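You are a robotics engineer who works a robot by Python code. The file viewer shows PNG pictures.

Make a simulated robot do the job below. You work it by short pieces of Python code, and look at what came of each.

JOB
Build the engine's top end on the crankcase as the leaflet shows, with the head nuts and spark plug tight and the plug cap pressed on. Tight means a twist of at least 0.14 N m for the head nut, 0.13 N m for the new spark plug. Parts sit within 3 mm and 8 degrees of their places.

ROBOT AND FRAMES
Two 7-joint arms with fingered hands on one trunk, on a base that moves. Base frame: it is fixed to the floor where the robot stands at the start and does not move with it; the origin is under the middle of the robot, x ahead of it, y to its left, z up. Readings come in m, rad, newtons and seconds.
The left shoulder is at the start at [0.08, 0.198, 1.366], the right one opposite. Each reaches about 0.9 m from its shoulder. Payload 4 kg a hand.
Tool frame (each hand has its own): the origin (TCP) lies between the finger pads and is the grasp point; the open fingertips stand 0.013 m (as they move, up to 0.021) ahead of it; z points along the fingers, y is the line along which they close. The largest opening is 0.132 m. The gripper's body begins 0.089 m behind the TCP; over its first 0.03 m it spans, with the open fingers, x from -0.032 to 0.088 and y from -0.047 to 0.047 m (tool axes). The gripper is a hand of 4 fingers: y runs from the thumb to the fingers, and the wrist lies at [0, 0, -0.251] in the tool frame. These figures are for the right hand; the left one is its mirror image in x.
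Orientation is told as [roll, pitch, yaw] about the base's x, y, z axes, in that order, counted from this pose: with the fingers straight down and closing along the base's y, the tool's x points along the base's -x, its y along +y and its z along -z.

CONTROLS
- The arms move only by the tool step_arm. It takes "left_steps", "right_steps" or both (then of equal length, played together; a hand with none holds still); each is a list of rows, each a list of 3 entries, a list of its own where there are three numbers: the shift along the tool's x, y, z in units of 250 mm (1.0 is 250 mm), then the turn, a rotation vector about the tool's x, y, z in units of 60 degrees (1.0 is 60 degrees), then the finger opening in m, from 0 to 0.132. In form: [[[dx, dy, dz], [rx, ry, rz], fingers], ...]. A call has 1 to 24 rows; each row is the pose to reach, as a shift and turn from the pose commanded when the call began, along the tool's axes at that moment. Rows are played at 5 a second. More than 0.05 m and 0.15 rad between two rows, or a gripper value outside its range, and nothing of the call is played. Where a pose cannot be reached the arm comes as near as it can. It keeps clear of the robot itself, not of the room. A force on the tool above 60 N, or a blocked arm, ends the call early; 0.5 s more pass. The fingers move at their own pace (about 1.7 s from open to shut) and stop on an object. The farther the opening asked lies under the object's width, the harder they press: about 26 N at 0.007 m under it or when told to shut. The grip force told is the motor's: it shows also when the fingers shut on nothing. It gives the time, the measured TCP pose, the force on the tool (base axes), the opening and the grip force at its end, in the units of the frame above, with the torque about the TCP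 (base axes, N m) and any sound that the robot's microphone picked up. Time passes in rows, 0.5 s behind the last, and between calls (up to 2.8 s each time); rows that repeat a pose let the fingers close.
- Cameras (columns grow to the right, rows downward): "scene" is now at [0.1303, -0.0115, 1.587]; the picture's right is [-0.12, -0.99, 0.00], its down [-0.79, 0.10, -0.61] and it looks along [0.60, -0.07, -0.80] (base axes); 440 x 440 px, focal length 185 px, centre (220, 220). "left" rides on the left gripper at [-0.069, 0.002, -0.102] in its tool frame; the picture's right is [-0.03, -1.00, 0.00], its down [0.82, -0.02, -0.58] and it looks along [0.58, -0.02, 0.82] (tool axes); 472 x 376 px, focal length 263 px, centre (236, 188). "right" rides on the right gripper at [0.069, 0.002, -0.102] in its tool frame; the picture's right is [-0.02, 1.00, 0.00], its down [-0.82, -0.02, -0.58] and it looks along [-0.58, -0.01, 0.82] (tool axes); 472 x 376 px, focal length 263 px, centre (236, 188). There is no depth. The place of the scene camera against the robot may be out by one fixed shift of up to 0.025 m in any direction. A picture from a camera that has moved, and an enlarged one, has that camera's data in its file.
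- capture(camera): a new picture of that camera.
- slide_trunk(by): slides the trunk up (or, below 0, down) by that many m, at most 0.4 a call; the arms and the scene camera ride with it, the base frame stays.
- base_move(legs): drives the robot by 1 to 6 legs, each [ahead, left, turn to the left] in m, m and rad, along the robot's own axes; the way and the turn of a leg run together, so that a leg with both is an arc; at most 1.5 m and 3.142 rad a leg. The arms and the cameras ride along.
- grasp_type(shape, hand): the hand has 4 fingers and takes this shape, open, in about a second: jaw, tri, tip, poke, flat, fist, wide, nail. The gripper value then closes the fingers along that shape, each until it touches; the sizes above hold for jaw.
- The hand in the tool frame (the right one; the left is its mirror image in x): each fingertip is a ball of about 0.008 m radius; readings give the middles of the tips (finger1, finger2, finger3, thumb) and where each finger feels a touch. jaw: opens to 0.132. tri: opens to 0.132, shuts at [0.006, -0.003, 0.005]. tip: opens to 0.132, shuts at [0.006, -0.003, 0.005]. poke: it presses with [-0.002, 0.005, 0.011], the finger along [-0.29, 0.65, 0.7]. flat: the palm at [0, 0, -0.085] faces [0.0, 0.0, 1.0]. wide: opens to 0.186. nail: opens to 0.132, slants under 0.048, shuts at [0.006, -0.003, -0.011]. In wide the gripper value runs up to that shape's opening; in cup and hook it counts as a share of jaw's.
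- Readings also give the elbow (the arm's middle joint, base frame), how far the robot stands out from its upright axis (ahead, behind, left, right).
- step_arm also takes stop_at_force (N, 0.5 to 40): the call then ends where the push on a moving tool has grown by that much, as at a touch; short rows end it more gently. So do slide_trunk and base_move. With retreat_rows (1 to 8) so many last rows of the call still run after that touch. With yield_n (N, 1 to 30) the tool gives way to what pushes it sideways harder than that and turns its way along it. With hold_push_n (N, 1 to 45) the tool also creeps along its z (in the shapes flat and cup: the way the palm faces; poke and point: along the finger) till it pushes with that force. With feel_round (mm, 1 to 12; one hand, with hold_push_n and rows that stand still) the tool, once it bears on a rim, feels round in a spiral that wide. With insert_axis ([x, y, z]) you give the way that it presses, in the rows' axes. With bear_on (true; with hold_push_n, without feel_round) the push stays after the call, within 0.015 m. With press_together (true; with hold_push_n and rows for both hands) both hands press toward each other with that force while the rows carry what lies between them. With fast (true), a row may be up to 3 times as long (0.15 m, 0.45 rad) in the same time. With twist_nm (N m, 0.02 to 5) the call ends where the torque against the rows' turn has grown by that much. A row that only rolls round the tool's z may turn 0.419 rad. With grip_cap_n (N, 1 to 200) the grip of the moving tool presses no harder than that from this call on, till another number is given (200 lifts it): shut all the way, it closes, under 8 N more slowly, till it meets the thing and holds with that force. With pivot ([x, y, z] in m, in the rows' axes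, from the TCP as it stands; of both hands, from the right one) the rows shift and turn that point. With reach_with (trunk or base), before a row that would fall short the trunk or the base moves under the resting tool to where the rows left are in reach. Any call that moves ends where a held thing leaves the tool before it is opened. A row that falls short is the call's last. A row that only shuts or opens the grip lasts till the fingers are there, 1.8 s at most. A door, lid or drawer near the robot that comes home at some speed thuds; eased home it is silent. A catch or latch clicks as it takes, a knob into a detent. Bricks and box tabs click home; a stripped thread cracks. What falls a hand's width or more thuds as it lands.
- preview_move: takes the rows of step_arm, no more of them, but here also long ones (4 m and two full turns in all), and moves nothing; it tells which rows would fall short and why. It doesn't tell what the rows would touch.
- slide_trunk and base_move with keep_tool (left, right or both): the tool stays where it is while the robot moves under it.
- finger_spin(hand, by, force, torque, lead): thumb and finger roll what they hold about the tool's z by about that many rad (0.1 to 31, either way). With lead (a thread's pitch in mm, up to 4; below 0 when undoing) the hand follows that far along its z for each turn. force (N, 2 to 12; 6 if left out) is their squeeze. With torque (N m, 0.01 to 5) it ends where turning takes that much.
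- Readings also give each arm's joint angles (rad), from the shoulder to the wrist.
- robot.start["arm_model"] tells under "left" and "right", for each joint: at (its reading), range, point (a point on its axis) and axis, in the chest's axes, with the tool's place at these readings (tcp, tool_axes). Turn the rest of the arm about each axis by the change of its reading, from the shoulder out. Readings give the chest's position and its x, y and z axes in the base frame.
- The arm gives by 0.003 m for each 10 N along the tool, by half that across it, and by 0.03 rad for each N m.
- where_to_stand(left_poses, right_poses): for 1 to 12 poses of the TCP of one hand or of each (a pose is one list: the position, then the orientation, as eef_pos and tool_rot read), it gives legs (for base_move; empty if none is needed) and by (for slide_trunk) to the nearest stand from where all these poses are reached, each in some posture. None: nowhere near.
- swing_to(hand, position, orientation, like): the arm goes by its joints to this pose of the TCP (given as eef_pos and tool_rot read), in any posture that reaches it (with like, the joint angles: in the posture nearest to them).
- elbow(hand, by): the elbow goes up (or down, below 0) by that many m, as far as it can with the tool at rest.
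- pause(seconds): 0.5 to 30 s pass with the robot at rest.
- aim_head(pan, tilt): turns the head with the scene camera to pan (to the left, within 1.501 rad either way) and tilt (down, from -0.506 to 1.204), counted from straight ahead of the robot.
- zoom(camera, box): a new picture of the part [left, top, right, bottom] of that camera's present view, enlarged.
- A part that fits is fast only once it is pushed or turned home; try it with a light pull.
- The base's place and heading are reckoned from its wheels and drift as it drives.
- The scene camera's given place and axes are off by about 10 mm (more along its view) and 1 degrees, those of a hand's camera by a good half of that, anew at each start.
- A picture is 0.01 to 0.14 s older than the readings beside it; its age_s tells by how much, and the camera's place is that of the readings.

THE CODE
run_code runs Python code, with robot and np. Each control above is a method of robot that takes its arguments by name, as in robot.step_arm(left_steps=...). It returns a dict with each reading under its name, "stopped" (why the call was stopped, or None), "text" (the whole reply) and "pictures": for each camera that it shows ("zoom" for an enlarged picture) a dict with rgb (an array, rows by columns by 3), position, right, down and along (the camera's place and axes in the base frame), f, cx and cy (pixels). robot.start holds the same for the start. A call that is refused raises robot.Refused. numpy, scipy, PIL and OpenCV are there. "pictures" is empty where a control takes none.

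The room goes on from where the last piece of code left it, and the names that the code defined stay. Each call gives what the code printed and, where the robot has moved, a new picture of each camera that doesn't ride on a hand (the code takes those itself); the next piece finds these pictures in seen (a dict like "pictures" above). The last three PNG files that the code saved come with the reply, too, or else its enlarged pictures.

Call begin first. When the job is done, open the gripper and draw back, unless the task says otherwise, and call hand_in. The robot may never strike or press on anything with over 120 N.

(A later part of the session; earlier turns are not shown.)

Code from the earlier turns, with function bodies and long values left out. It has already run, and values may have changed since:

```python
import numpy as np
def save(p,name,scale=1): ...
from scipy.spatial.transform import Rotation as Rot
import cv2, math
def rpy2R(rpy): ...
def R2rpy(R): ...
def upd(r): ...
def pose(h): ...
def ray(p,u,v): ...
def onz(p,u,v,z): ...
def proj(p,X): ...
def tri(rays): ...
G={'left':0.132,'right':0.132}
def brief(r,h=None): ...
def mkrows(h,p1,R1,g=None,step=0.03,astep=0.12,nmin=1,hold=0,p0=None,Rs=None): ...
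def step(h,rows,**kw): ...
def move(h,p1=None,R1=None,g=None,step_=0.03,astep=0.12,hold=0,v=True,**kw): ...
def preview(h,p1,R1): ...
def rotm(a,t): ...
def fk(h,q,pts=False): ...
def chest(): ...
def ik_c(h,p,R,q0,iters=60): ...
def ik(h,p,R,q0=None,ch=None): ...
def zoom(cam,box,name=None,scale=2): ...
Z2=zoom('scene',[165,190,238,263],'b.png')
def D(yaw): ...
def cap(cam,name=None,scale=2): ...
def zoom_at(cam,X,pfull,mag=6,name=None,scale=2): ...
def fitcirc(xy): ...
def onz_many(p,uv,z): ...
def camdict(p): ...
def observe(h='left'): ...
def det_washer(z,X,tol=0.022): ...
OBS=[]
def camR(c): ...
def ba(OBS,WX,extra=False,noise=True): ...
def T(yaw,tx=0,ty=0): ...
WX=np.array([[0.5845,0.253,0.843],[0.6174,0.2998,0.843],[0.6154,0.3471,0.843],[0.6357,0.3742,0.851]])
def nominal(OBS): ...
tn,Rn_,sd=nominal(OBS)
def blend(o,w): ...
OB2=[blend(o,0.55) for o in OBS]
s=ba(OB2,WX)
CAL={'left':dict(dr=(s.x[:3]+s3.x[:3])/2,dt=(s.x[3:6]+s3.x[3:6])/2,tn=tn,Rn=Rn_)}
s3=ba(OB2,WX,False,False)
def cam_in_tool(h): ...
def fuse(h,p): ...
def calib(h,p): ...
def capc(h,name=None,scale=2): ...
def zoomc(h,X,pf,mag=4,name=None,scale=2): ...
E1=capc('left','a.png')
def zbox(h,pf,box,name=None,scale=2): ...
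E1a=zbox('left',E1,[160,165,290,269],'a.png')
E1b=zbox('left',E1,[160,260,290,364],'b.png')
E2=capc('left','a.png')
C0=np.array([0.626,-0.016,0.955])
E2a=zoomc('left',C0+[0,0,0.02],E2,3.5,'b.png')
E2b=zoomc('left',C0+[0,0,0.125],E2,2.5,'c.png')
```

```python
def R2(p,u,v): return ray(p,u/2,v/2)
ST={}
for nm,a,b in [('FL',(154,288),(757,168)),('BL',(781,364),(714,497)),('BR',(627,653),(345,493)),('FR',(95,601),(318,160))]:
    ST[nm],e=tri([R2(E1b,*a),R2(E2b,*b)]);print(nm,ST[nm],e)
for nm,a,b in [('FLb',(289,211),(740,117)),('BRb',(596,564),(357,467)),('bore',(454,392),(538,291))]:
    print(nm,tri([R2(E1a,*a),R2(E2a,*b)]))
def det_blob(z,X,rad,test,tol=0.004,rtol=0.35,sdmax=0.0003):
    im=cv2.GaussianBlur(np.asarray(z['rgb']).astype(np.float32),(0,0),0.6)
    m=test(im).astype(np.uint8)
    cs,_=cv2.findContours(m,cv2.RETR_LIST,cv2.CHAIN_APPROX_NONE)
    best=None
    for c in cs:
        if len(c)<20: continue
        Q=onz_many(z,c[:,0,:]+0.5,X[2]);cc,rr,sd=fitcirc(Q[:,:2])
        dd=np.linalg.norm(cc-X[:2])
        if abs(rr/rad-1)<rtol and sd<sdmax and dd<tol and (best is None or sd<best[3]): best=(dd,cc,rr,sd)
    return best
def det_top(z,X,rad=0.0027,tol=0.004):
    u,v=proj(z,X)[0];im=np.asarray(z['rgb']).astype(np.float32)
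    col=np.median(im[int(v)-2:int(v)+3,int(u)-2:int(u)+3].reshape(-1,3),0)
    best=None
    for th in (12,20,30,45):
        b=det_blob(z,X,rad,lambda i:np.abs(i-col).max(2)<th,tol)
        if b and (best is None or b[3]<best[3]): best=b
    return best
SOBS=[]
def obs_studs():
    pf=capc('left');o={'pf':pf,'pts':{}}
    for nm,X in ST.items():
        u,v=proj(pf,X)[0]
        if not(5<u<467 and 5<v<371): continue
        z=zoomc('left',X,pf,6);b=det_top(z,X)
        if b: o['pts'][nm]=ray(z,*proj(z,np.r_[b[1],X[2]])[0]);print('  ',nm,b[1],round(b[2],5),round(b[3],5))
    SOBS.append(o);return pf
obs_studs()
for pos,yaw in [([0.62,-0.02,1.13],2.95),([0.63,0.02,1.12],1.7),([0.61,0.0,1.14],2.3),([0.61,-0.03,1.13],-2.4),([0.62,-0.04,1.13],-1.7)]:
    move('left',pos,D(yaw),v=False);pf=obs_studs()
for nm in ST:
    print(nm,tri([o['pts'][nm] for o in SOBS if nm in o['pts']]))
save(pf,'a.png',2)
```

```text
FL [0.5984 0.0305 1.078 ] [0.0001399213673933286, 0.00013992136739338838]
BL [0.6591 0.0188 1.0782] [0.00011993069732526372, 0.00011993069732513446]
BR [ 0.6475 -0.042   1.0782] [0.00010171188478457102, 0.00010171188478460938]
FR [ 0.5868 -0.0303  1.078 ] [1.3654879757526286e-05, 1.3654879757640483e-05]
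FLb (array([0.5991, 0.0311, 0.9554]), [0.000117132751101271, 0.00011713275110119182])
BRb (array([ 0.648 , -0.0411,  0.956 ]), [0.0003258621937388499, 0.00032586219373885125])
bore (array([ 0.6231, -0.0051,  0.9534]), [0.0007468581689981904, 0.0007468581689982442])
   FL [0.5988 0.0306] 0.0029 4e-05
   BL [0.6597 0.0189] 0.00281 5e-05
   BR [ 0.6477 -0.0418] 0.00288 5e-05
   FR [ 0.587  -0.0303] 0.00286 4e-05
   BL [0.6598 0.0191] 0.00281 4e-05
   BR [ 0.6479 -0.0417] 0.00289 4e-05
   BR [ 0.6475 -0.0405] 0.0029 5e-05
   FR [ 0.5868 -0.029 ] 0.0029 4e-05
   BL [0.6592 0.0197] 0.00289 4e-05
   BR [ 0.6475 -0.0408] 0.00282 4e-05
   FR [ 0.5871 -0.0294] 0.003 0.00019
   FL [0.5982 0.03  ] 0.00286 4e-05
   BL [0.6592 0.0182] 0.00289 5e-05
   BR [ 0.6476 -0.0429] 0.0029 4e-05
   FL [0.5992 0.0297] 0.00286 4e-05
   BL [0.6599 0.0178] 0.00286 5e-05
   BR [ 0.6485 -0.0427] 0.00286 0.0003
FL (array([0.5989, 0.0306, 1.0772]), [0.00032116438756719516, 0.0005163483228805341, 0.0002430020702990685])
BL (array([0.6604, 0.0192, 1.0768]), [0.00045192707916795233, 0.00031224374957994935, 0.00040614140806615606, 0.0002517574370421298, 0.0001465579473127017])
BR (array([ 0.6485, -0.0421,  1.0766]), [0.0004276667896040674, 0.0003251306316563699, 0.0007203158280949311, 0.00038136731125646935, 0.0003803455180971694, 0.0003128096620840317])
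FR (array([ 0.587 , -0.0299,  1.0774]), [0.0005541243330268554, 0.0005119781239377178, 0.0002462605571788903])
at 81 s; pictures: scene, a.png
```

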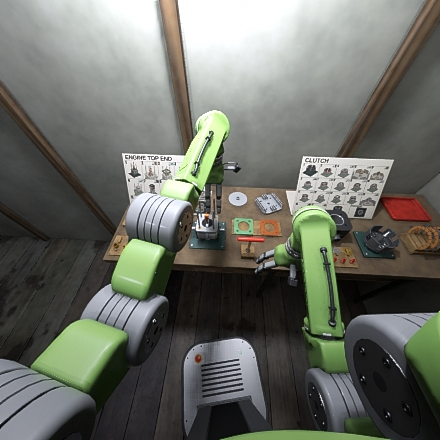

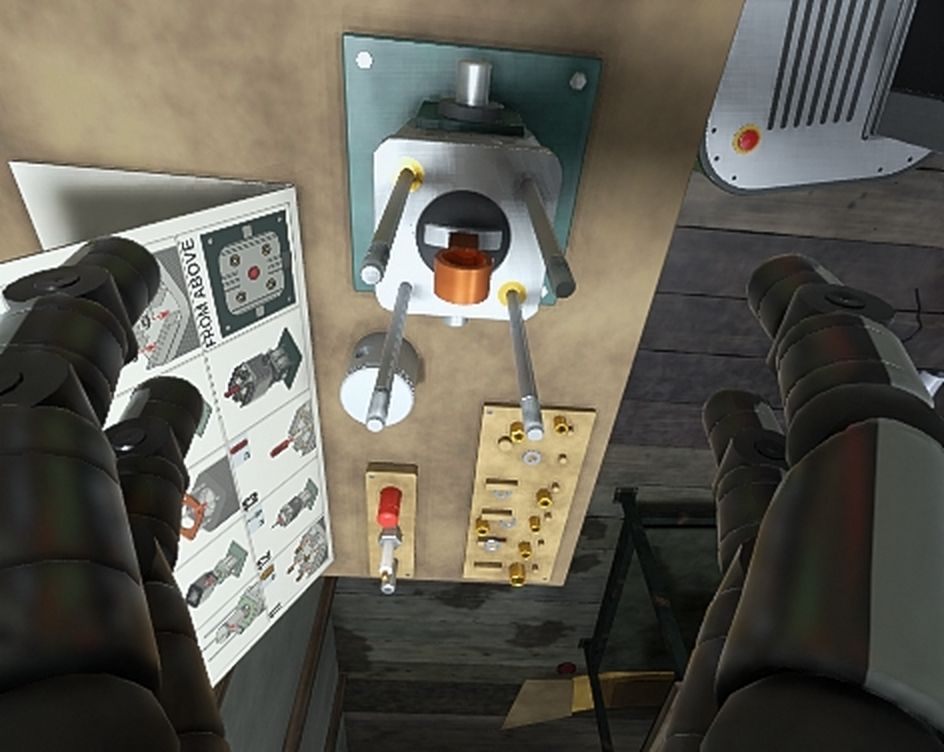

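```python
PSI=-0.190
ex=np.array([np.cos(PSI),np.sin(PSI),0]);ey=np.array([-np.sin(PSI),np.cos(PSI),0]);ez=np.array([0,0,1.])
C=np.array([0.6236,-0.0056,0])
def EW(a,b,z): return C+a*ex+b*ey+z*ez
def WE(X): X=np.array(X)-C; return np.stack([X@ex,X@ey,X@ez],-1)
ZT=1.077;ZD=0.955
ST={'FL':EW(-.031,.031,ZT),'BL':EW(.031,.031,ZT),'BR':EW(.031,-.031,ZT),'FR':EW(-.031,-.031,ZT)};print(ST)
def onplane(p,u,v,P0,n):
    o,d=ray(p,u,v);return o+d*((P0-o)@n)/(d@n)
# eye width from front view
for z in (1.0,1.01,1.02):
    print(z,WE(onz(E2a,474/2,430/2,z)),WE(onz(E2a,604/2,430/2,z)))
for yy in (0.009,):
    inner=[(385,585),(400,552),(452,536),(505,555),(523,598),(505,634),(460,649),(405,628)]
    outer=[(358,580),(380,540),(452,520),(525,545),(550,600),(530,642),(465,664),(385,634)]
    for pts in (inner,outer):
        Q=np.array([WE(onplane(E1a,u/2,v/2,EW(0,yy,0),ey)) for u,v in pts]);print(fitcirc(Q[:,[0,2]]))
r=move('left',[0.61,0.12,1.13],D(-2.8),v=False)
r=move('left',[0.57,0.22,1.0],D(2.95),v=False)
r=move('left',[0.56,0.23,0.94],D(2.95))
B1=capc('left','a.png')
```

```text
{'FL': array([0.599 , 0.0307, 1.077 ]), 'BL': array([0.6599, 0.019 , 1.077 ]), 'BR': array([ 0.6482, -0.0419,  1.077 ]), 'FR': array([ 0.5873, -0.0302,  1.077 ])}
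1.0 [ 0.0016 -0.0089  1.    ] [0.0012 0.01   1.    ]
1.01 [-0.0032 -0.0087  1.01  ] [-0.0036  0.0095  1.01  ]
1.02 [-0.008  -0.0085  1.02  ] [-0.0084  0.0089  1.02  ]
(array([-0.0002,  1.0037]), np.float64(0.009866356701304696), np.float64(0.00036163801137843607))
(array([-0.    ,  1.0033]), np.float64(0.013127076425539792), np.float64(0.0003944444072573519))
left pos [0.5592 0.2289 0.9412] rpy [ 0.003 -0.002  2.949] F [0.5, -0.9, 0.5] T [-0.01, 0.0, -0.01] w 0.132 gf 0.1 q [0.065, 0.065, 0.927, 0.756, 0.764, -2.178, -1.065]
  | left joints allow a turn about the tool's z of: [2.094, -4.189]
at 88 s; pictures: scene, a.png
```

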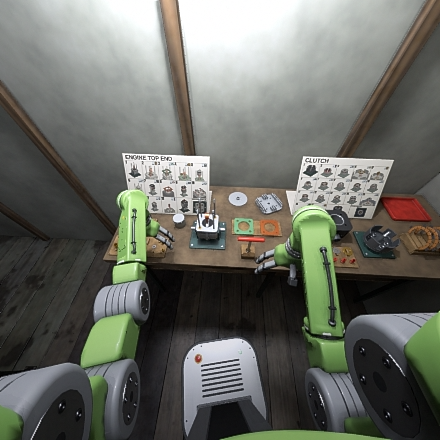

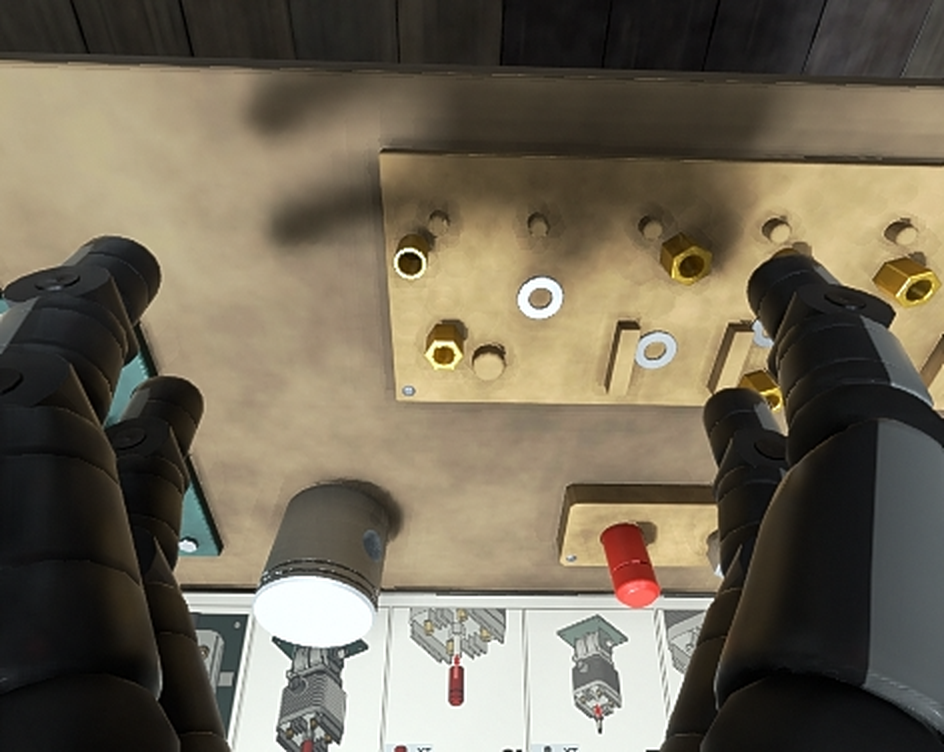

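```python
B1a=zbox('left',B1,[185,100,265,164],'a.png')
r=upd(robot.grasp_type(shape='tip',hand='left')); print(r['left_fingertips'],r['left_gripper_width'],r['left_eef_pos'])
r=move('left',g=0.03,hold=4); print(r['left_fingertips'])
p=capc('left','b.png')
r=move('left',g=0.012,hold=3); print(r['left_fingertips'])
p=capc('left','c.png')
```

```text
[[-0.0182, 0.0744, 0.0059], [0.0173, 0.0736, 0.0054], [0.0178, -0.0737, 0.0046], [-0.0182, -0.0739, 0.0057]] 0.132 [0.5592, 0.2289, 0.9412]
left pos [0.5592 0.2289 0.9412] rpy [ 0.003 -0.002  2.949] F [-0.4, -0.7, 0.0] T [-0.04, 0.01, 0.02] w 0.0306 gf 0.0 q [0.066, 0.065, 0.927, 0.756, 0.764, -2.178, -1.065]
  | left joints allow a turn about the tool's z of: [2.094, -4.189]
[[-0.0182, 0.0229, 0.0053], [0.0185, 0.0236, 0.0056], [0.0191, -0.0233, 0.0044], [-0.0181, -0.0235, 0.0048]]
left pos [0.5592 0.2289 0.9412] rpy [ 0.003 -0.002  2.949] F [-0.4, -0.2, -0.6] T [0.0, -0.01, -0.02] w 0.0117 gf 0.0 q [0.066, 0.065, 0.927, 0.756, 0.764, -2.178, -1.065]
  | left joints allow a turn about the tool's z of: [2.094, -4.189]
[[-0.0177, 0.0144, 0.0049], [0.0178, 0.0135, 0.0054], [0.0181, -0.0132, 0.0051], [-0.0181, -0.014, 0.0047]]
at 93 s; pictures: scene, a.png, b.png, c.png
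```

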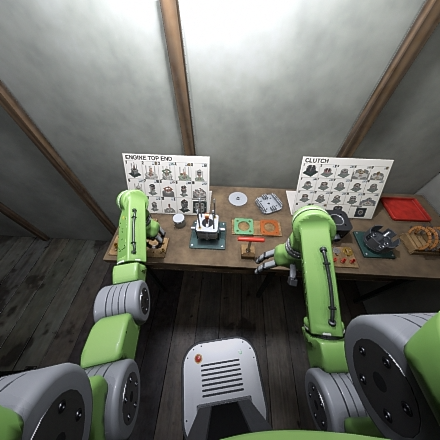

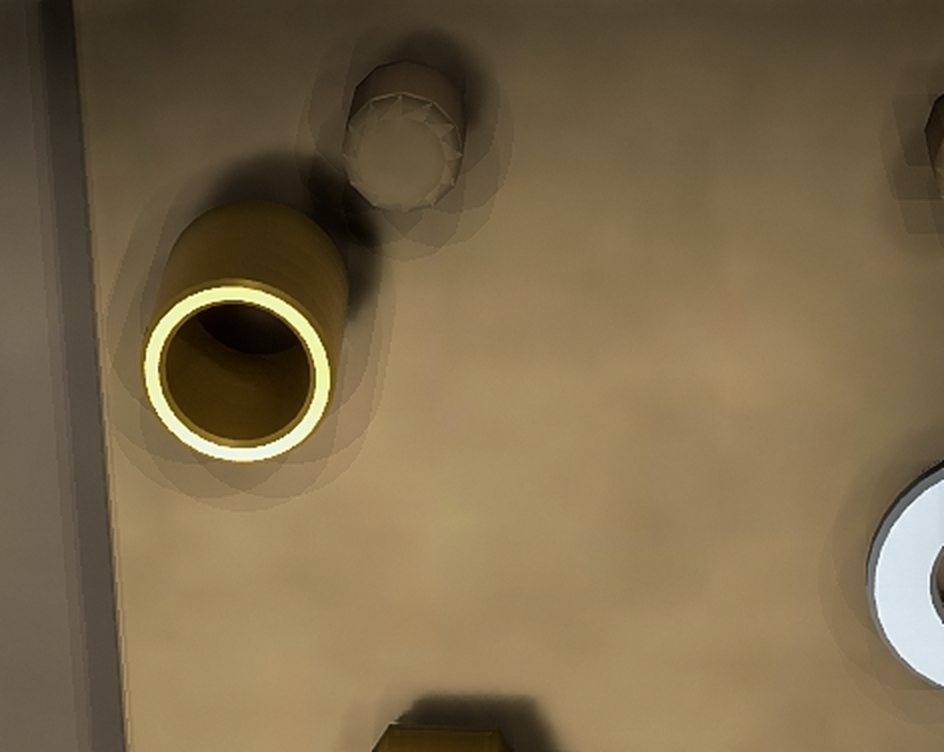

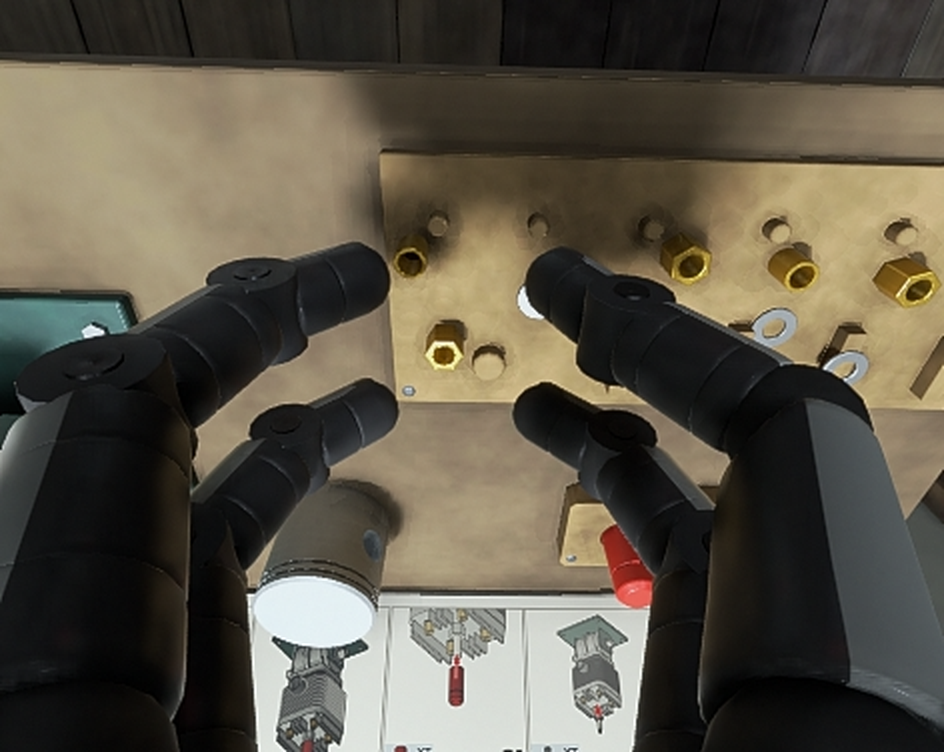

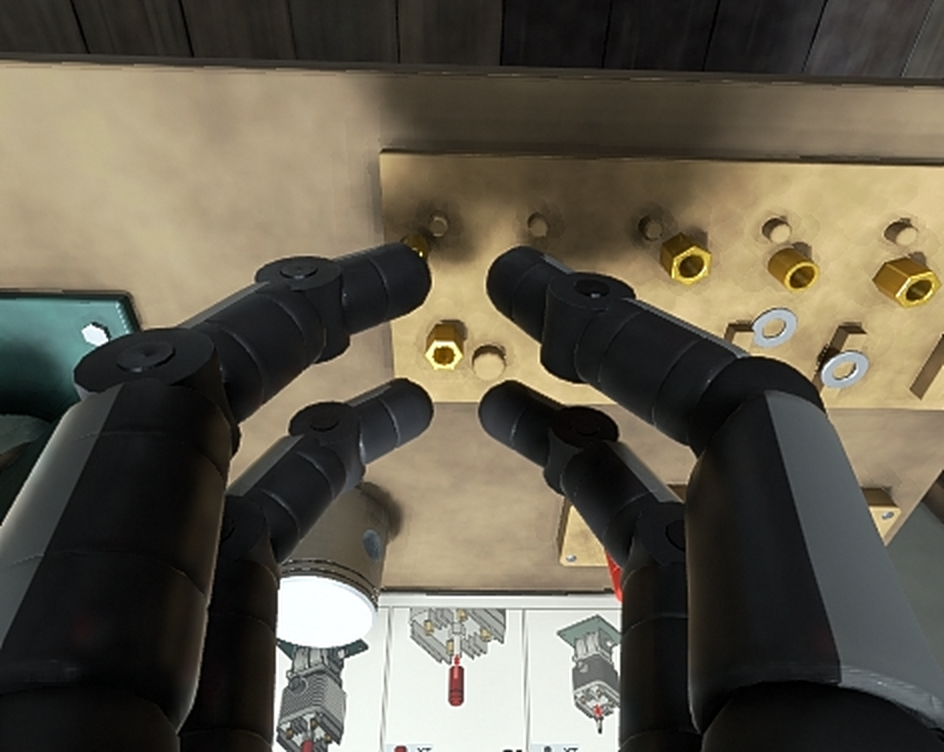

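```python
r=move('left',g=0.0,hold=3,v=False); print('tip shut',r['left_fingertips'],r['left_gripper_width'])
r=upd(robot.grasp_type(shape='nail',hand='left')); print(r['left_fingertips'],r['left_gripper_width'],r['left_eef_pos'])
for g in (0.06,0.045,0.03):
    r=move('left',g=g,hold=4,v=False); print(g,r['left_fingertips'],r['left_gripper_width'])
p=capc('left','a.png')
for g in (0.018,0.01):
    r=move('left',g=g,hold=3,v=False); print(g,r['left_fingertips'],r['left_gripper_width'])
p=capc('left','b.png')
r=upd(robot.grasp_type(shape='poke',hand='left')); print(r['left_fingertips'],r['left_gripper_width'],r['left_eef_pos'])
p=capc('left','c.png')
```

```text
tip shut [[-0.0184, 0.005, 0.0048], [0.0179, 0.0048, 0.005], [0.0179, -0.0047, 0.0047], [-0.0181, -0.0036, 0.004]] 0.0002
[[-0.0183, 0.0662, 0.009], [0.0175, 0.0689, 0.0073], [0.0177, -0.0691, 0.0069], [-0.0185, -0.0686, 0.0061]] 0.1233 [0.5592, 0.229, 0.9412]
0.06 [[-0.0178, 0.0368, -0.0027], [0.0177, 0.0381, -0.0034], [0.0179, -0.0374, -0.0031], [-0.0182, -0.0381, -0.0022]] 0.0595
0.045 [[-0.0181, 0.0302, -0.0114], [0.0179, 0.0298, -0.0108], [0.0181, -0.0305, -0.011], [-0.0182, -0.0304, -0.011]] 0.0435
0.03 [[-0.0184, 0.0225, -0.0115], [0.0178, 0.0217, -0.0111], [0.0185, -0.0225, -0.0105], [-0.0172, -0.0227, -0.0103]] 0.0285
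0.018 [[-0.0175, 0.016, -0.0117], [0.0178, 0.0158, -0.0103], [0.0177, -0.0159, -0.0114], [-0.018, -0.0168, -0.0099]] 0.0158
0.01 [[-0.0171, 0.0125, -0.0118], [0.019, 0.0134, -0.0104], [0.0183, -0.013, -0.0111], [-0.0179, -0.0138, -0.0098]] 0.0087
[[-0.0176, 0.0084, -0.032], [0.0172, 0.0091, -0.0308], [0.0178, -0.0105, -0.0297], [-0.0012, 0.0007, 0.0057]] 0.0 [0.5592, 0.229, 0.9412]
at 106 s; pictures: scene, a.png, b.png, c.png
```

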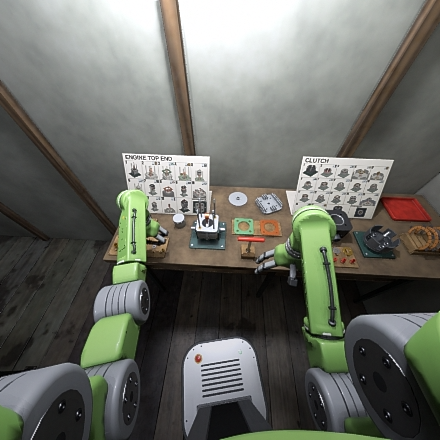

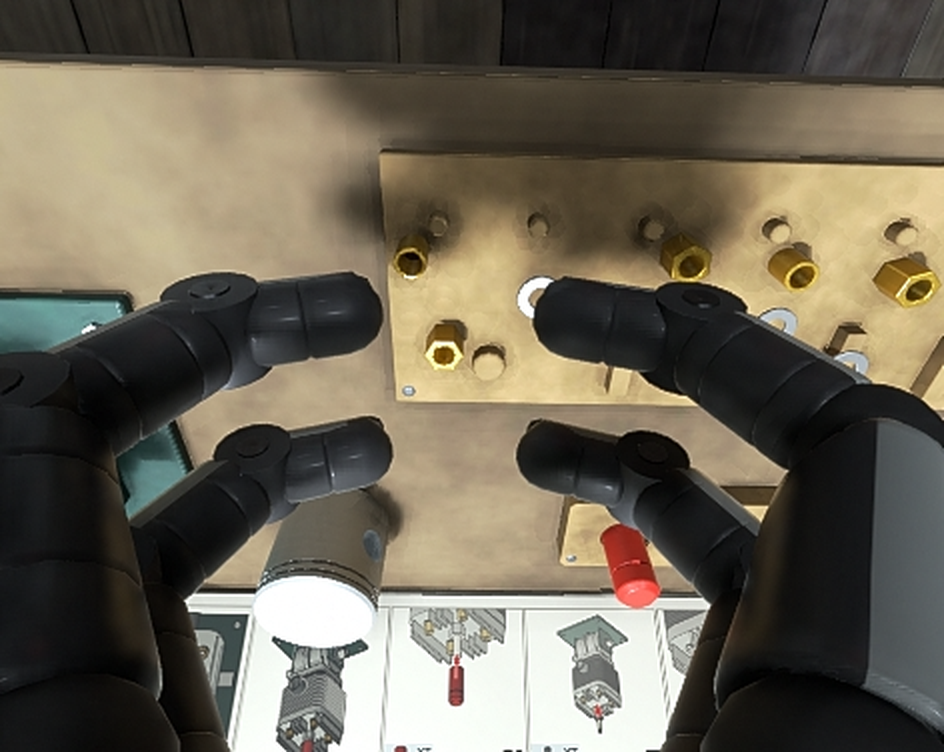

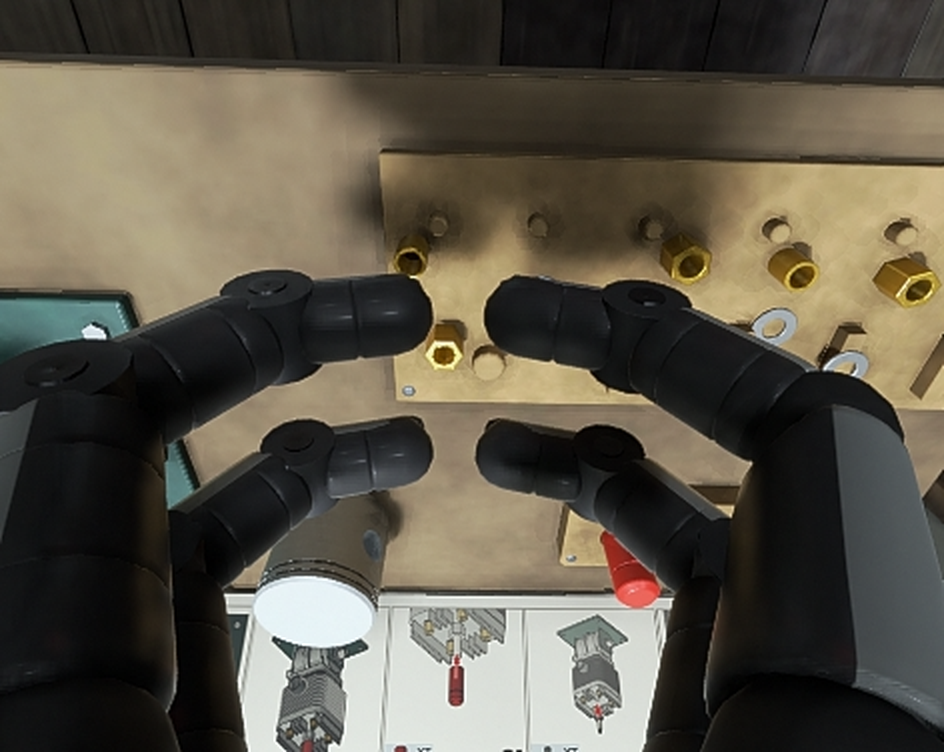

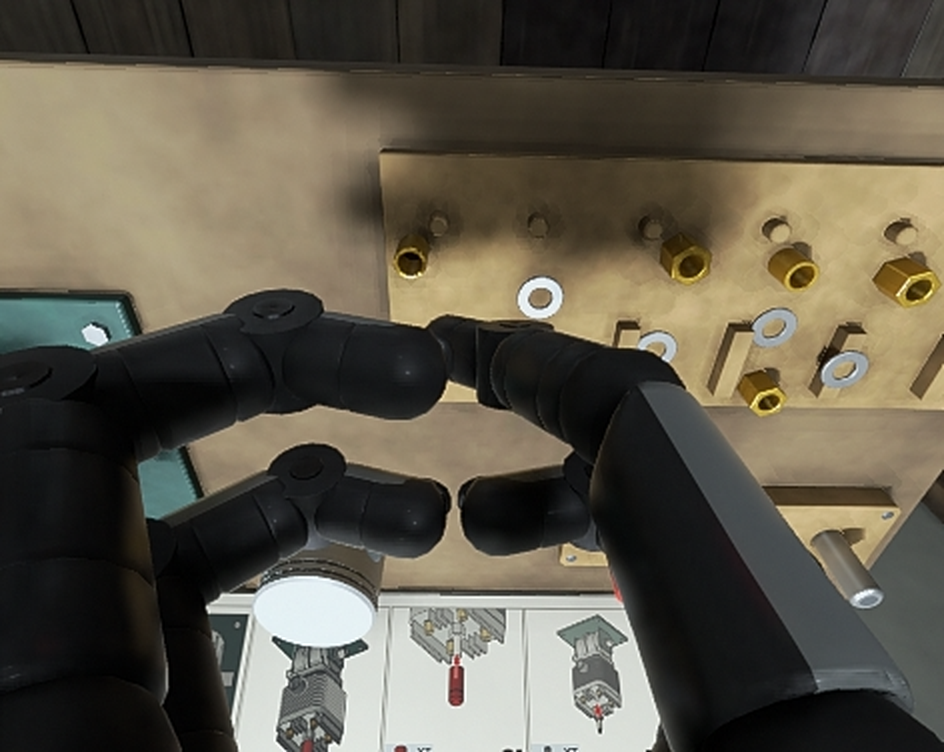

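```python
tC,RC=cam_in_tool('left')
def tool_ray(u,v,f=262.7,cx=236,cy=188):
    d=RC@np.array([(u-cx)/f,(v-cy)/f,1]);return tC.copy(),d/np.linalg.norm(d)
def pair(a,b):
    o1,d1=tool_ray(a[0]/2,a[1]/2);o2,d2=tool_ray(b[0]/2,b[1]/2)
    return tri([(o1,d1),(o2-np.array([0.036,0,0]),d2)])
print('tip .03',pair((252,272),(277,421)),pair((631,290),(623,427)))
print('tip .012',pair((298,271),(316,419)),pair((591,288),(588,423)))
print('nail .03',pair((206,290),(246,448)),pair((701,298),(657,450)))
for uv in [(93,366),(145,355)]:
    o,d=tool_ray(uv[0]/2,uv[1]/2);print(o+d*(-0.029-o[0])/d[0])
r=upd(robot.grasp_type(shape='tip',hand='left'))
def Rzx(z,x):
    z=np.array(z,float);z/=np.linalg.norm(z);x=np.array(x,float);x-=z*(x@z);x/=np.linalg.norm(x)
    return np.array([x,np.cross(z,x),z]).T
move('left',[0.55,0.25,1.06],D(2.95),g=0.02,v=False)
for x in ([0.62,0.31,-0.72],[-0.62,-0.31,0.72]):
    R=Rzx([0.45,-0.89,-0.15],x)
    print(ik('left',[0.55,0.2,1.15],R)); preview('left',[0.55,0.2,1.15],R)
```

```text
tip .03 (array([-0.0269,  0.0402, -0.0098]), [0.0008785100543488057, 0.0008785100543488037]) (array([-0.023 , -0.0372, -0.0056]), [0.002559609113141434, 0.0025596091131414463])
tip .012 (array([-0.027 ,  0.0317, -0.0092]), [0.0007860044854519996, 0.0007860044854519996]) (array([-0.0225, -0.0293, -0.0039]), [0.0024242421327866945, 0.002424242132786685])
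nail .03 (array([-0.028 ,  0.0439, -0.0202]), [0.0004470441877179519, 0.00044704418771793604]) (array([-0.0281, -0.0426, -0.0193]), [0.00025320574741450827, 0.0002532057474145087])
[-0.029   0.0479 -0.0449]
[-0.029   0.0426 -0.0421]
(array([ 0.5606, -0.3134,  1.657 ,  0.1659,  2.0938, -2.0297, -0.1692]), np.float64(1.6985971325789283e-06))
every row is in reach
left fingertips at the last pose, as now bent (base frame): [[0.557, 0.193, 1.176], [0.577, 0.208, 1.15], [0.551, 0.199, 1.124], [0.527, 0.183, 1.146]]
(array([ 0.5606, -0.079 ,  0.7615,  1.1956,  2.1759, -2.1053, -2.9011]), np.float64(1.7894098647500335e-06))
every row is in reach
left fingertips at the last pose, as now bent (base frame): [[0.55, 0.199, 1.123], [0.53, 0.185, 1.149], [0.556, 0.193, 1.175], [0.58, 0.209, 1.153]]
at 108 s; pictures: scene
```

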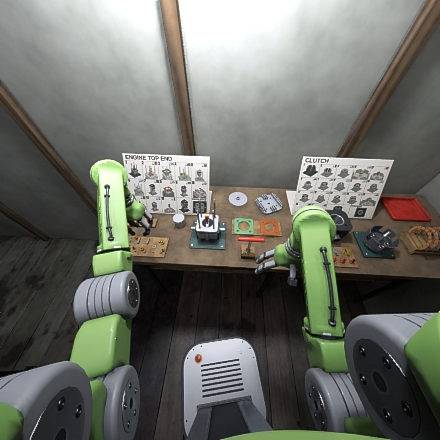

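```python
Rv=Rzx([0.45,-0.89,-0.15],[0.62,0.31,-0.72])
r=move('left',[0.55,0.2,1.15],Rv)
def scene_zoom(X,mag=6,name=None,scale=2):
    pf=cap('scene');return zoom_at('scene',X,pf,mag,name,scale)
H1=scene_zoom(np.array([0.55,0.2,1.15])-0.09*Rv[:,2],4,'a.png')
H2=scene_zoom(np.array([0.55,0.2,1.15])-0.04*Rv[:,2],6,'b.png'); ft=r['left_fingertips'];print(ft)
r=upd(robot.grasp_type(shape='poke',hand='left'))
H3=scene_zoom(np.array([0.55,0.2,1.15])-0.04*Rv[:,2],6,'c.png')
```

```text
left pos [0.5501 0.1999 1.1513] rpy [ 1.355 -0.788 -2.516] F [0.3, 0.0, -0.2] T [-0.04, -0.02, 0.01] w 0.0202 gf 0.1 q [0.562, -0.311, 1.681, 0.129, 2.089, -2.026, -0.18]
  | left joints allow a turn about the tool's z of: [3.316, -3.142]
[[-0.0184, 0.0181, 0.0051], [0.0178, 0.0178, 0.0051], [0.0183, -0.0183, 0.0052], [-0.0175, -0.018, 0.005]]
at 114 s; pictures: scene, a.png, b.png, c.png
```

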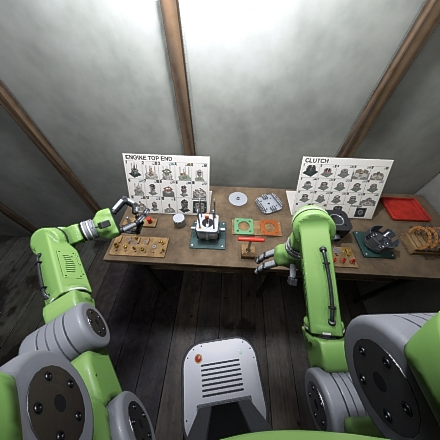

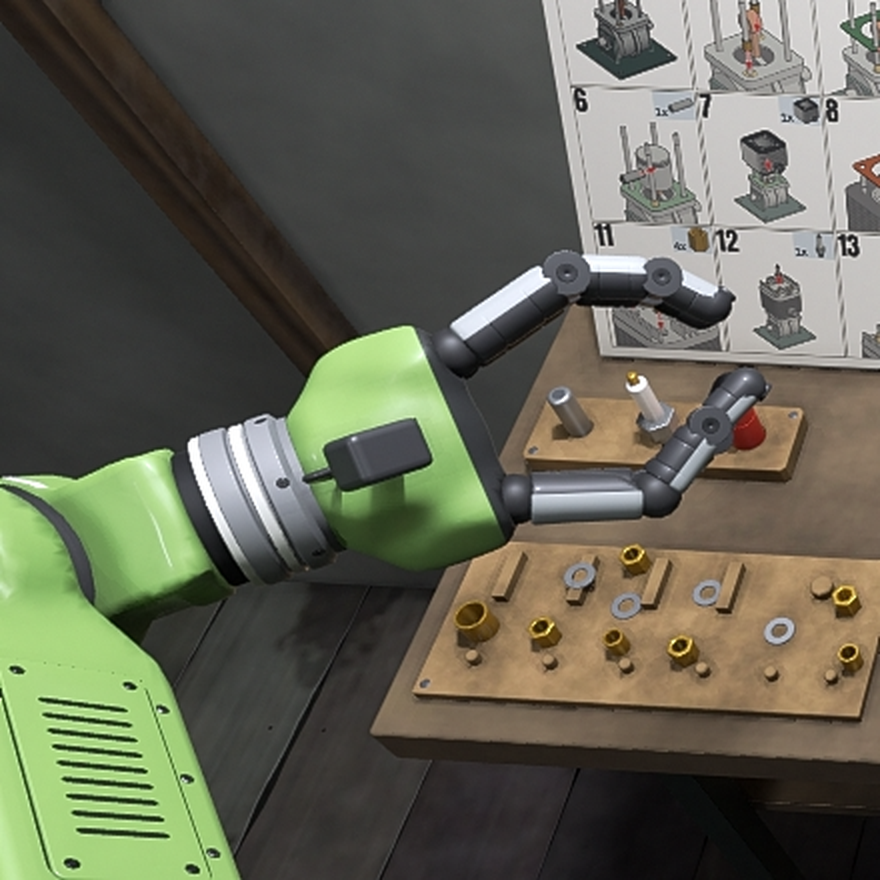

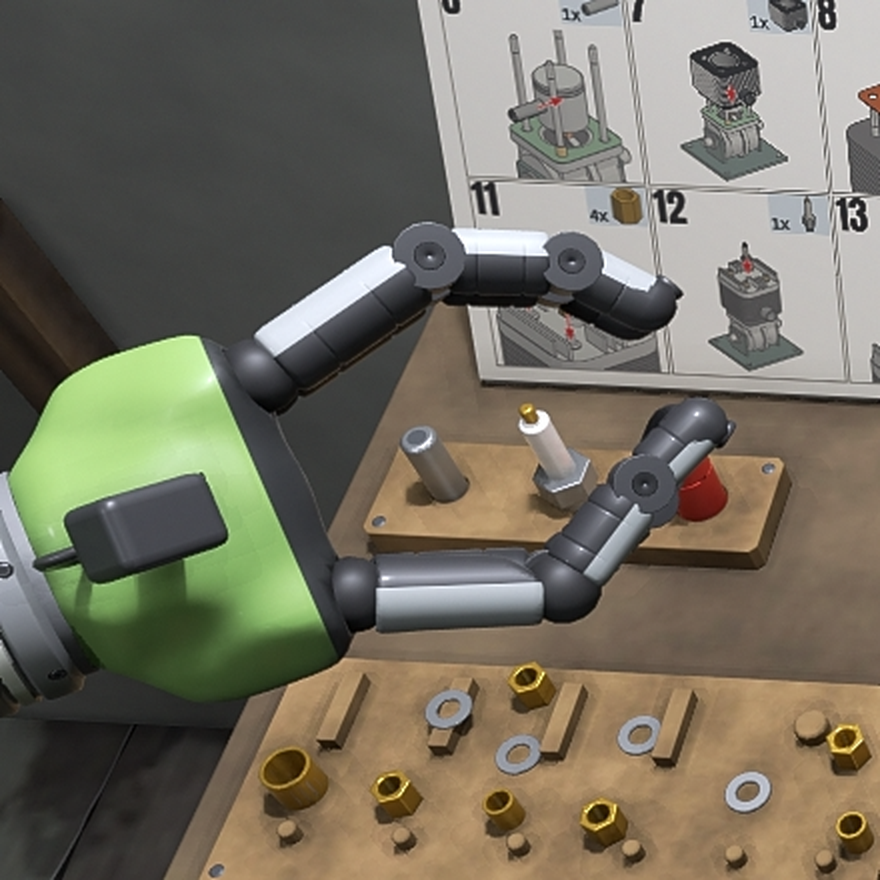

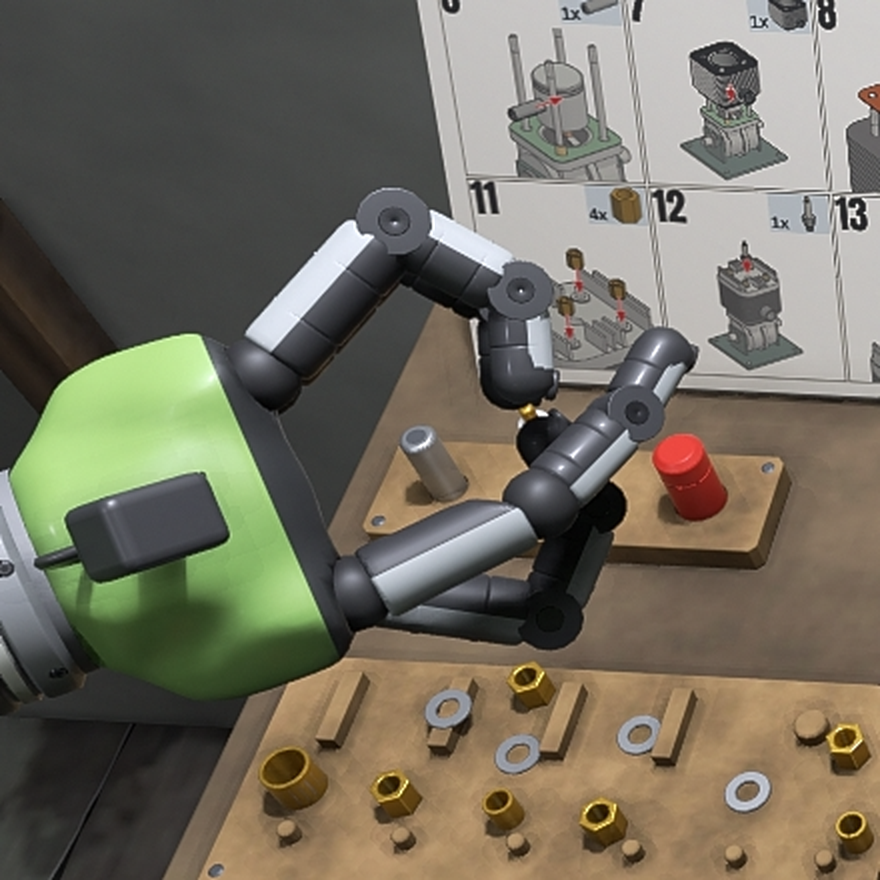

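```python
r=upd(robot.grasp_type(shape='tip',hand='left')); G['left']=0.132
r=move('left',[0.56,0.28,1.05],D(2.95),v=False)
r=move('left',[0.575,0.30,0.975],D(2.95))
V1=capc('left')
V1a=zbox('left',V1,[100,60,260,188],'a.png')
V1b=zbox('left',V1,[230,60,390,188],'b.png')
```

```text
left pos [0.5751 0.3001 0.9759] rpy [ 0.003 -0.004  2.953] F [0.5, 0.7, 0.2] T [-0.02, 0.01, 0.04] w 0.131 gf 0.1 q [0.206, 0.209, 0.853, 0.749, 0.833, -2.285, -1.136]
  | left joints allow a turn about the tool's z of: [1.92, -4.363]
at 120 s; pictures: scene, a.png, b.png
```

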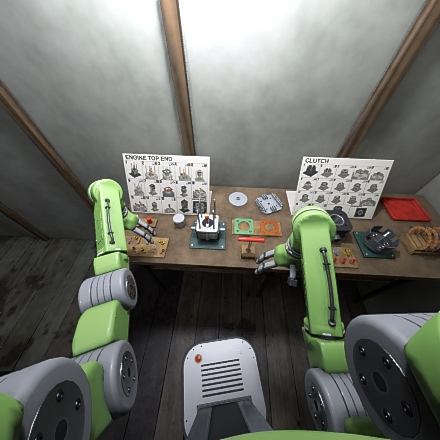

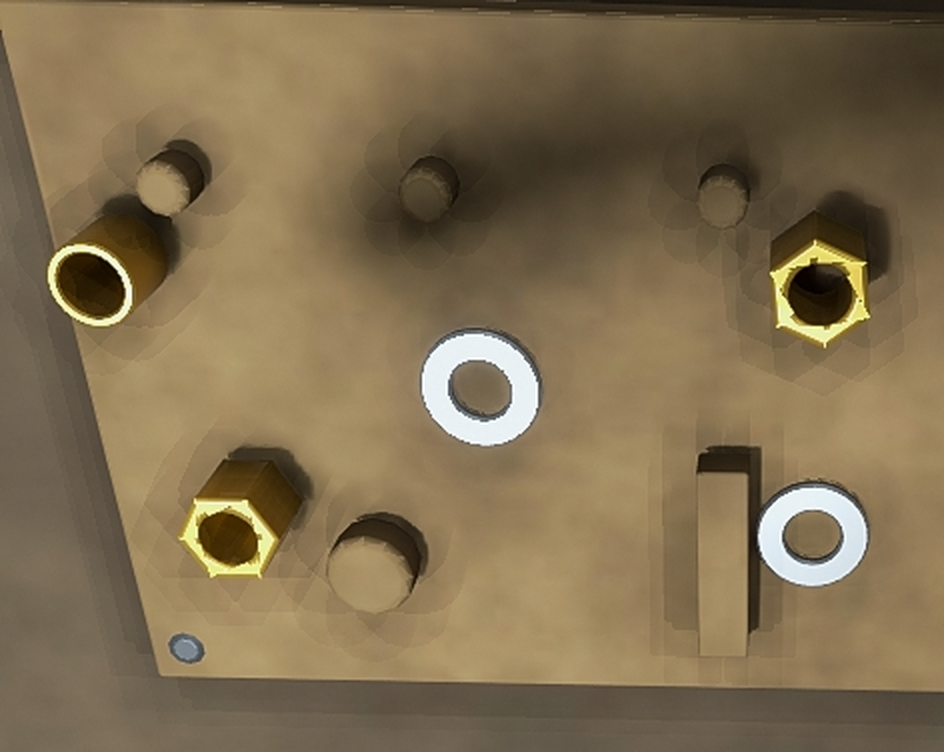

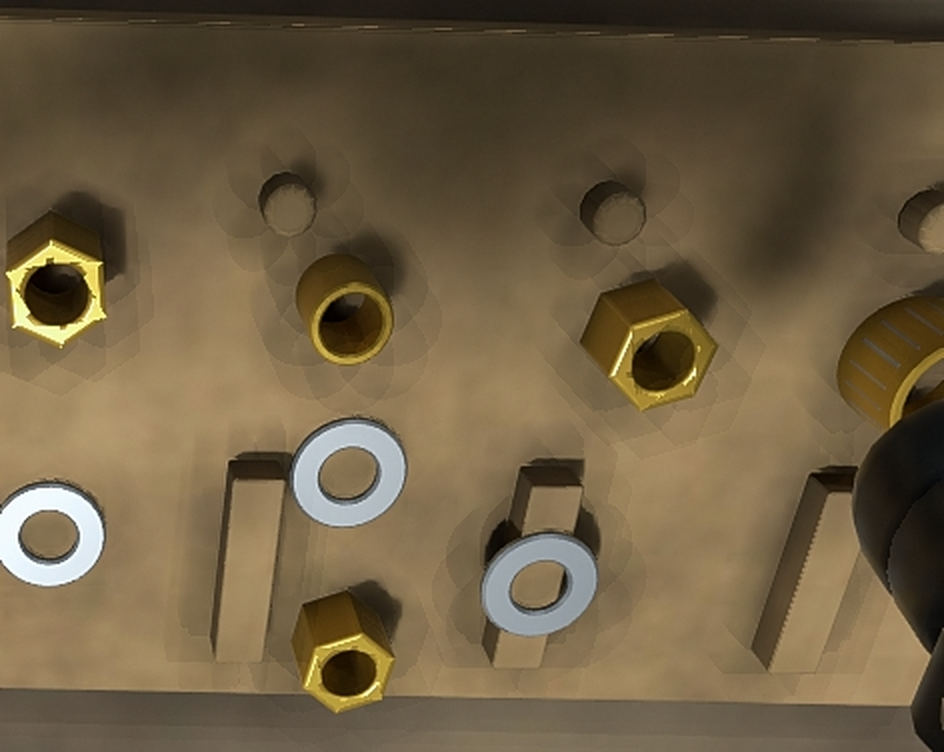

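```python
r=move('left',[0.605,0.385,0.975],D(1.45))
V2=capc('left','c.png')
V2a=zoomc('left',np.array([0.605,0.39,0.865]),V2,2.6,'a.png')
V2b=zoomc('left',np.array([0.59,0.25,0.865]),V2,3.5,'b.png')
```

```text
left pos [0.6043 0.3852 0.9732] rpy [-0.008 -0.001  1.445] F [0.1, -0.2, 0.0] T [0.0, 0.0, -0.01] w 0.131 gf 0.0 q [0.346, 0.538, 0.452, 0.789, 0.784, -2.208, -2.833]
  | left joints allow a turn about the tool's z of: [0.175, -5.934]
at 123 s; pictures: scene, c.png, a.png, b.png
```

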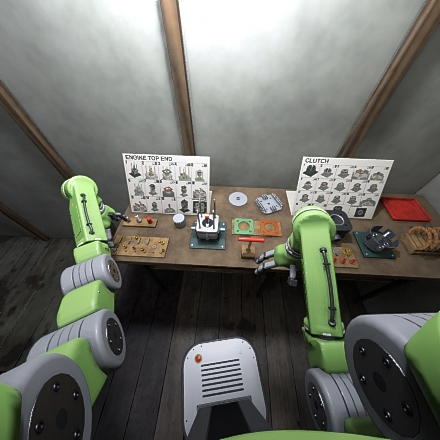

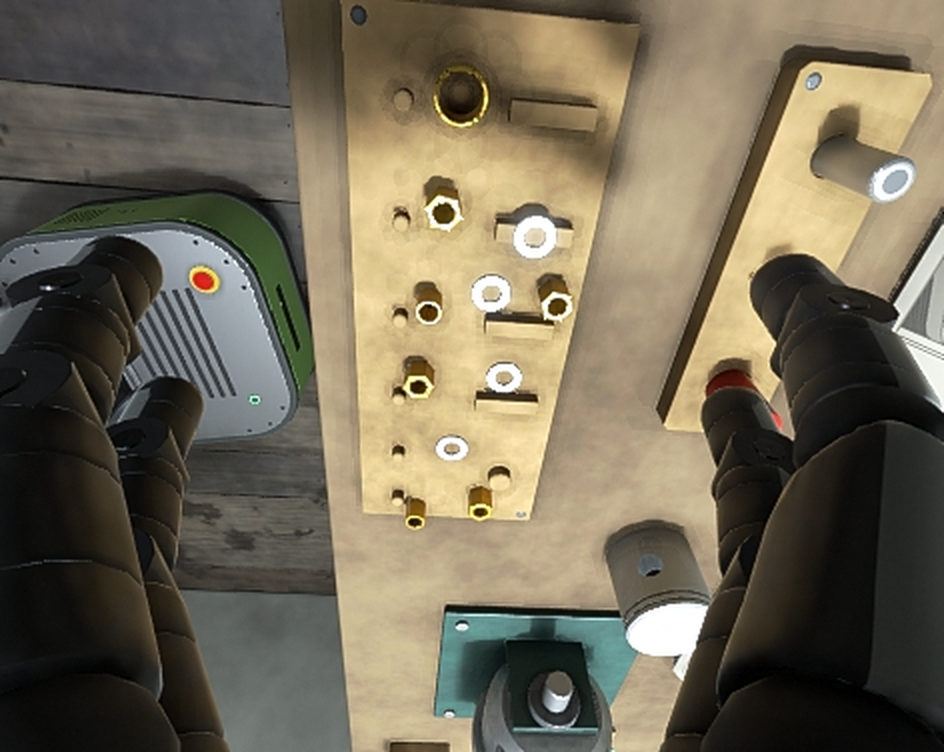

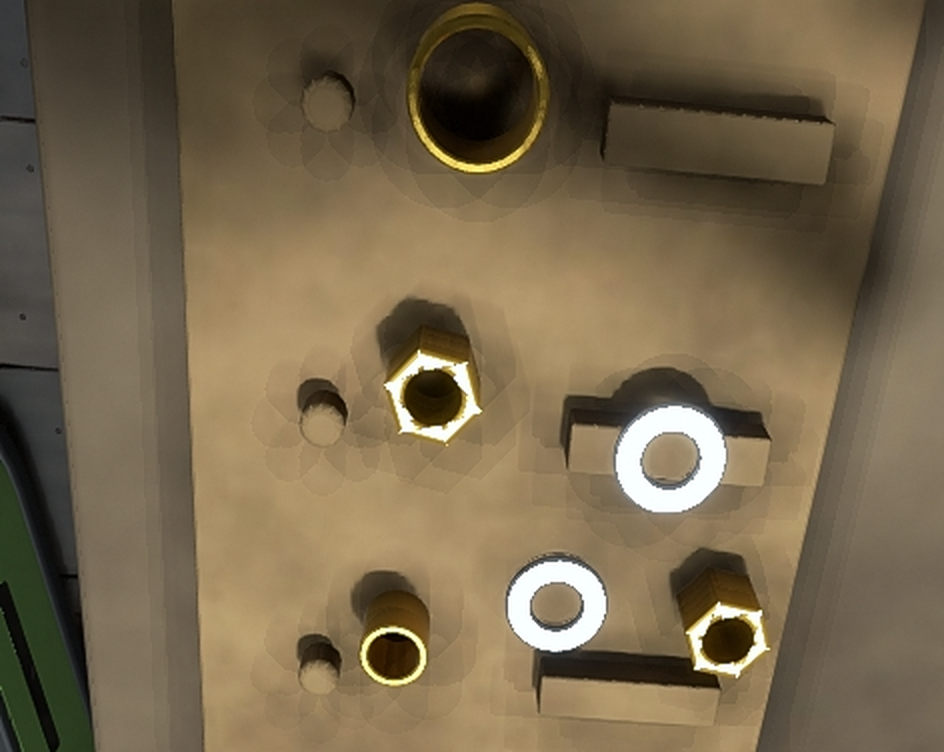

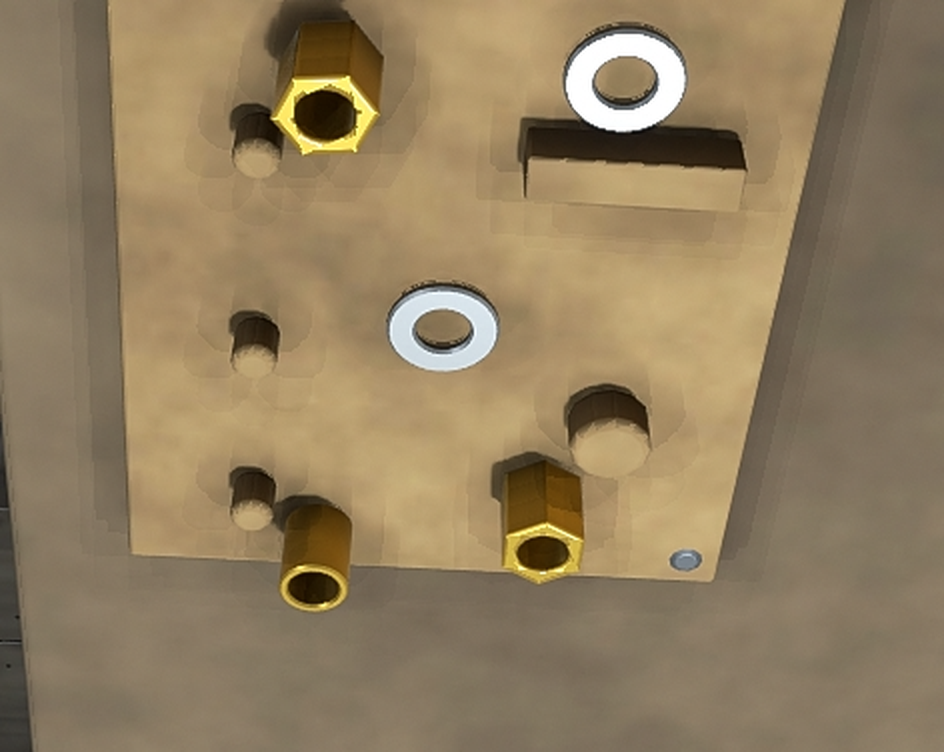

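```python
PT={}
for nm,a,b in [('sl1',(V1a,91,284),(V2b,314,587)),('sl2',(V1b,352,323),(V2a,393,655)),('n1',(V1a,229,538),(V2b,542,553)),('n2',(V1a,820,293),(V2b,326,115)),
   ('n3',(V1b,664,360),(V2a,433,397)),('n4',(V1b,349,672),(V2a,727,640)),('w0',(V1a,481,388),(V2b,443,329)),('w1',(V1a,812,536),(V2b,625,81)),('w2',(V1b,349,474),(V2a,556,605)),('w3',(V1b,539,585),(V2a,670,459)),
   ('peg1',(V1a,163,189),(V2b,252,512)),('bigpeg',(V1a,371,572),(V2b,610,448)),('screw',(V1a,185,649),(V2b,685,560)),('peg4',(V1b,288,210),(V2a,318,676))]:
    PT[nm],e=tri([R2(*a),R2(*b)]);print(nm,PT[nm],np.round(e[0],5))
def wid(p,a,b,z): return np.linalg.norm(onz(p,a[0]/2,a[1]/2,z)-onz(p,b[0]/2,b[1]/2,z))
print('sleeve OD,ID',wid(B1a,(141,372),(334,374),PT['sl1'][2]),wid(B1a,(165,372),(310,374),PT['sl1'][2]),onz(B1a,237/2,373/2,PT['sl1'][2]))
print('washer',wid(V2a,(615,459),(726,459),PT['w3'][2]),wid(V2a,(643,459),(698,459),PT['w3'][2]))
print('nut AF',wid(V1a,(773,290),(868,294),PT['n2'][2]),'hole',wid(V1a,(788,293),(853,293),PT['n2'][2]))
for z in (0.874,0.876,0.878): print('bearing',onz(V2a,478/2,93/2,z),wid(V2a,(407,93),(550,93),z),wid(V2a,(419,93),(538,93),z))
```

```text
sl1 [0.5588 0.2105 0.8709] 0.00015
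sl2 [0.5866 0.3467 0.871 ] 7e-05
n1 [0.5976 0.2152 0.8716] 0.00018
n2 [0.576  0.3072 0.8709] 0.00015
n3 [0.5989 0.3894 0.8713] 9e-05
n4 [0.6429 0.3436 0.8714] 6e-05
w0 [0.5858 0.255  0.8588] 0.00019
w1 [0.6177 0.2997 0.8589] 5e-05
w2 [0.6149 0.3471 0.8589] 4e-05
w3 [0.6347 0.3743 0.8668] 3e-05
peg1 [0.5498 0.222  0.8638] 3e-05
bigpeg [0.6102 0.2312 0.8644] 0.00047
screw [0.6218 0.194  0.8577] 0.00013
peg4 [0.5721 0.3401 0.8635] 7e-05
sleeve OD,ID 0.011431791407899756 0.0085870941607453 [0.5591 0.2109 0.8709]
washer 0.01764196324359157 0.008741508017297372
nut AF 0.012899885891807438 hole 0.008817713910118537
bearing [0.6102 0.4294 0.874 ] 0.018851909579953325 0.015687947949241148
bearing [0.6102 0.4297 0.876 ] 0.018665826884037135 0.015533095962740388
bearing [0.6102 0.4299 0.878 ] 0.018479744188120952 0.015378243976239749
at 123 s; pictures: none, as the robot has not moved
```

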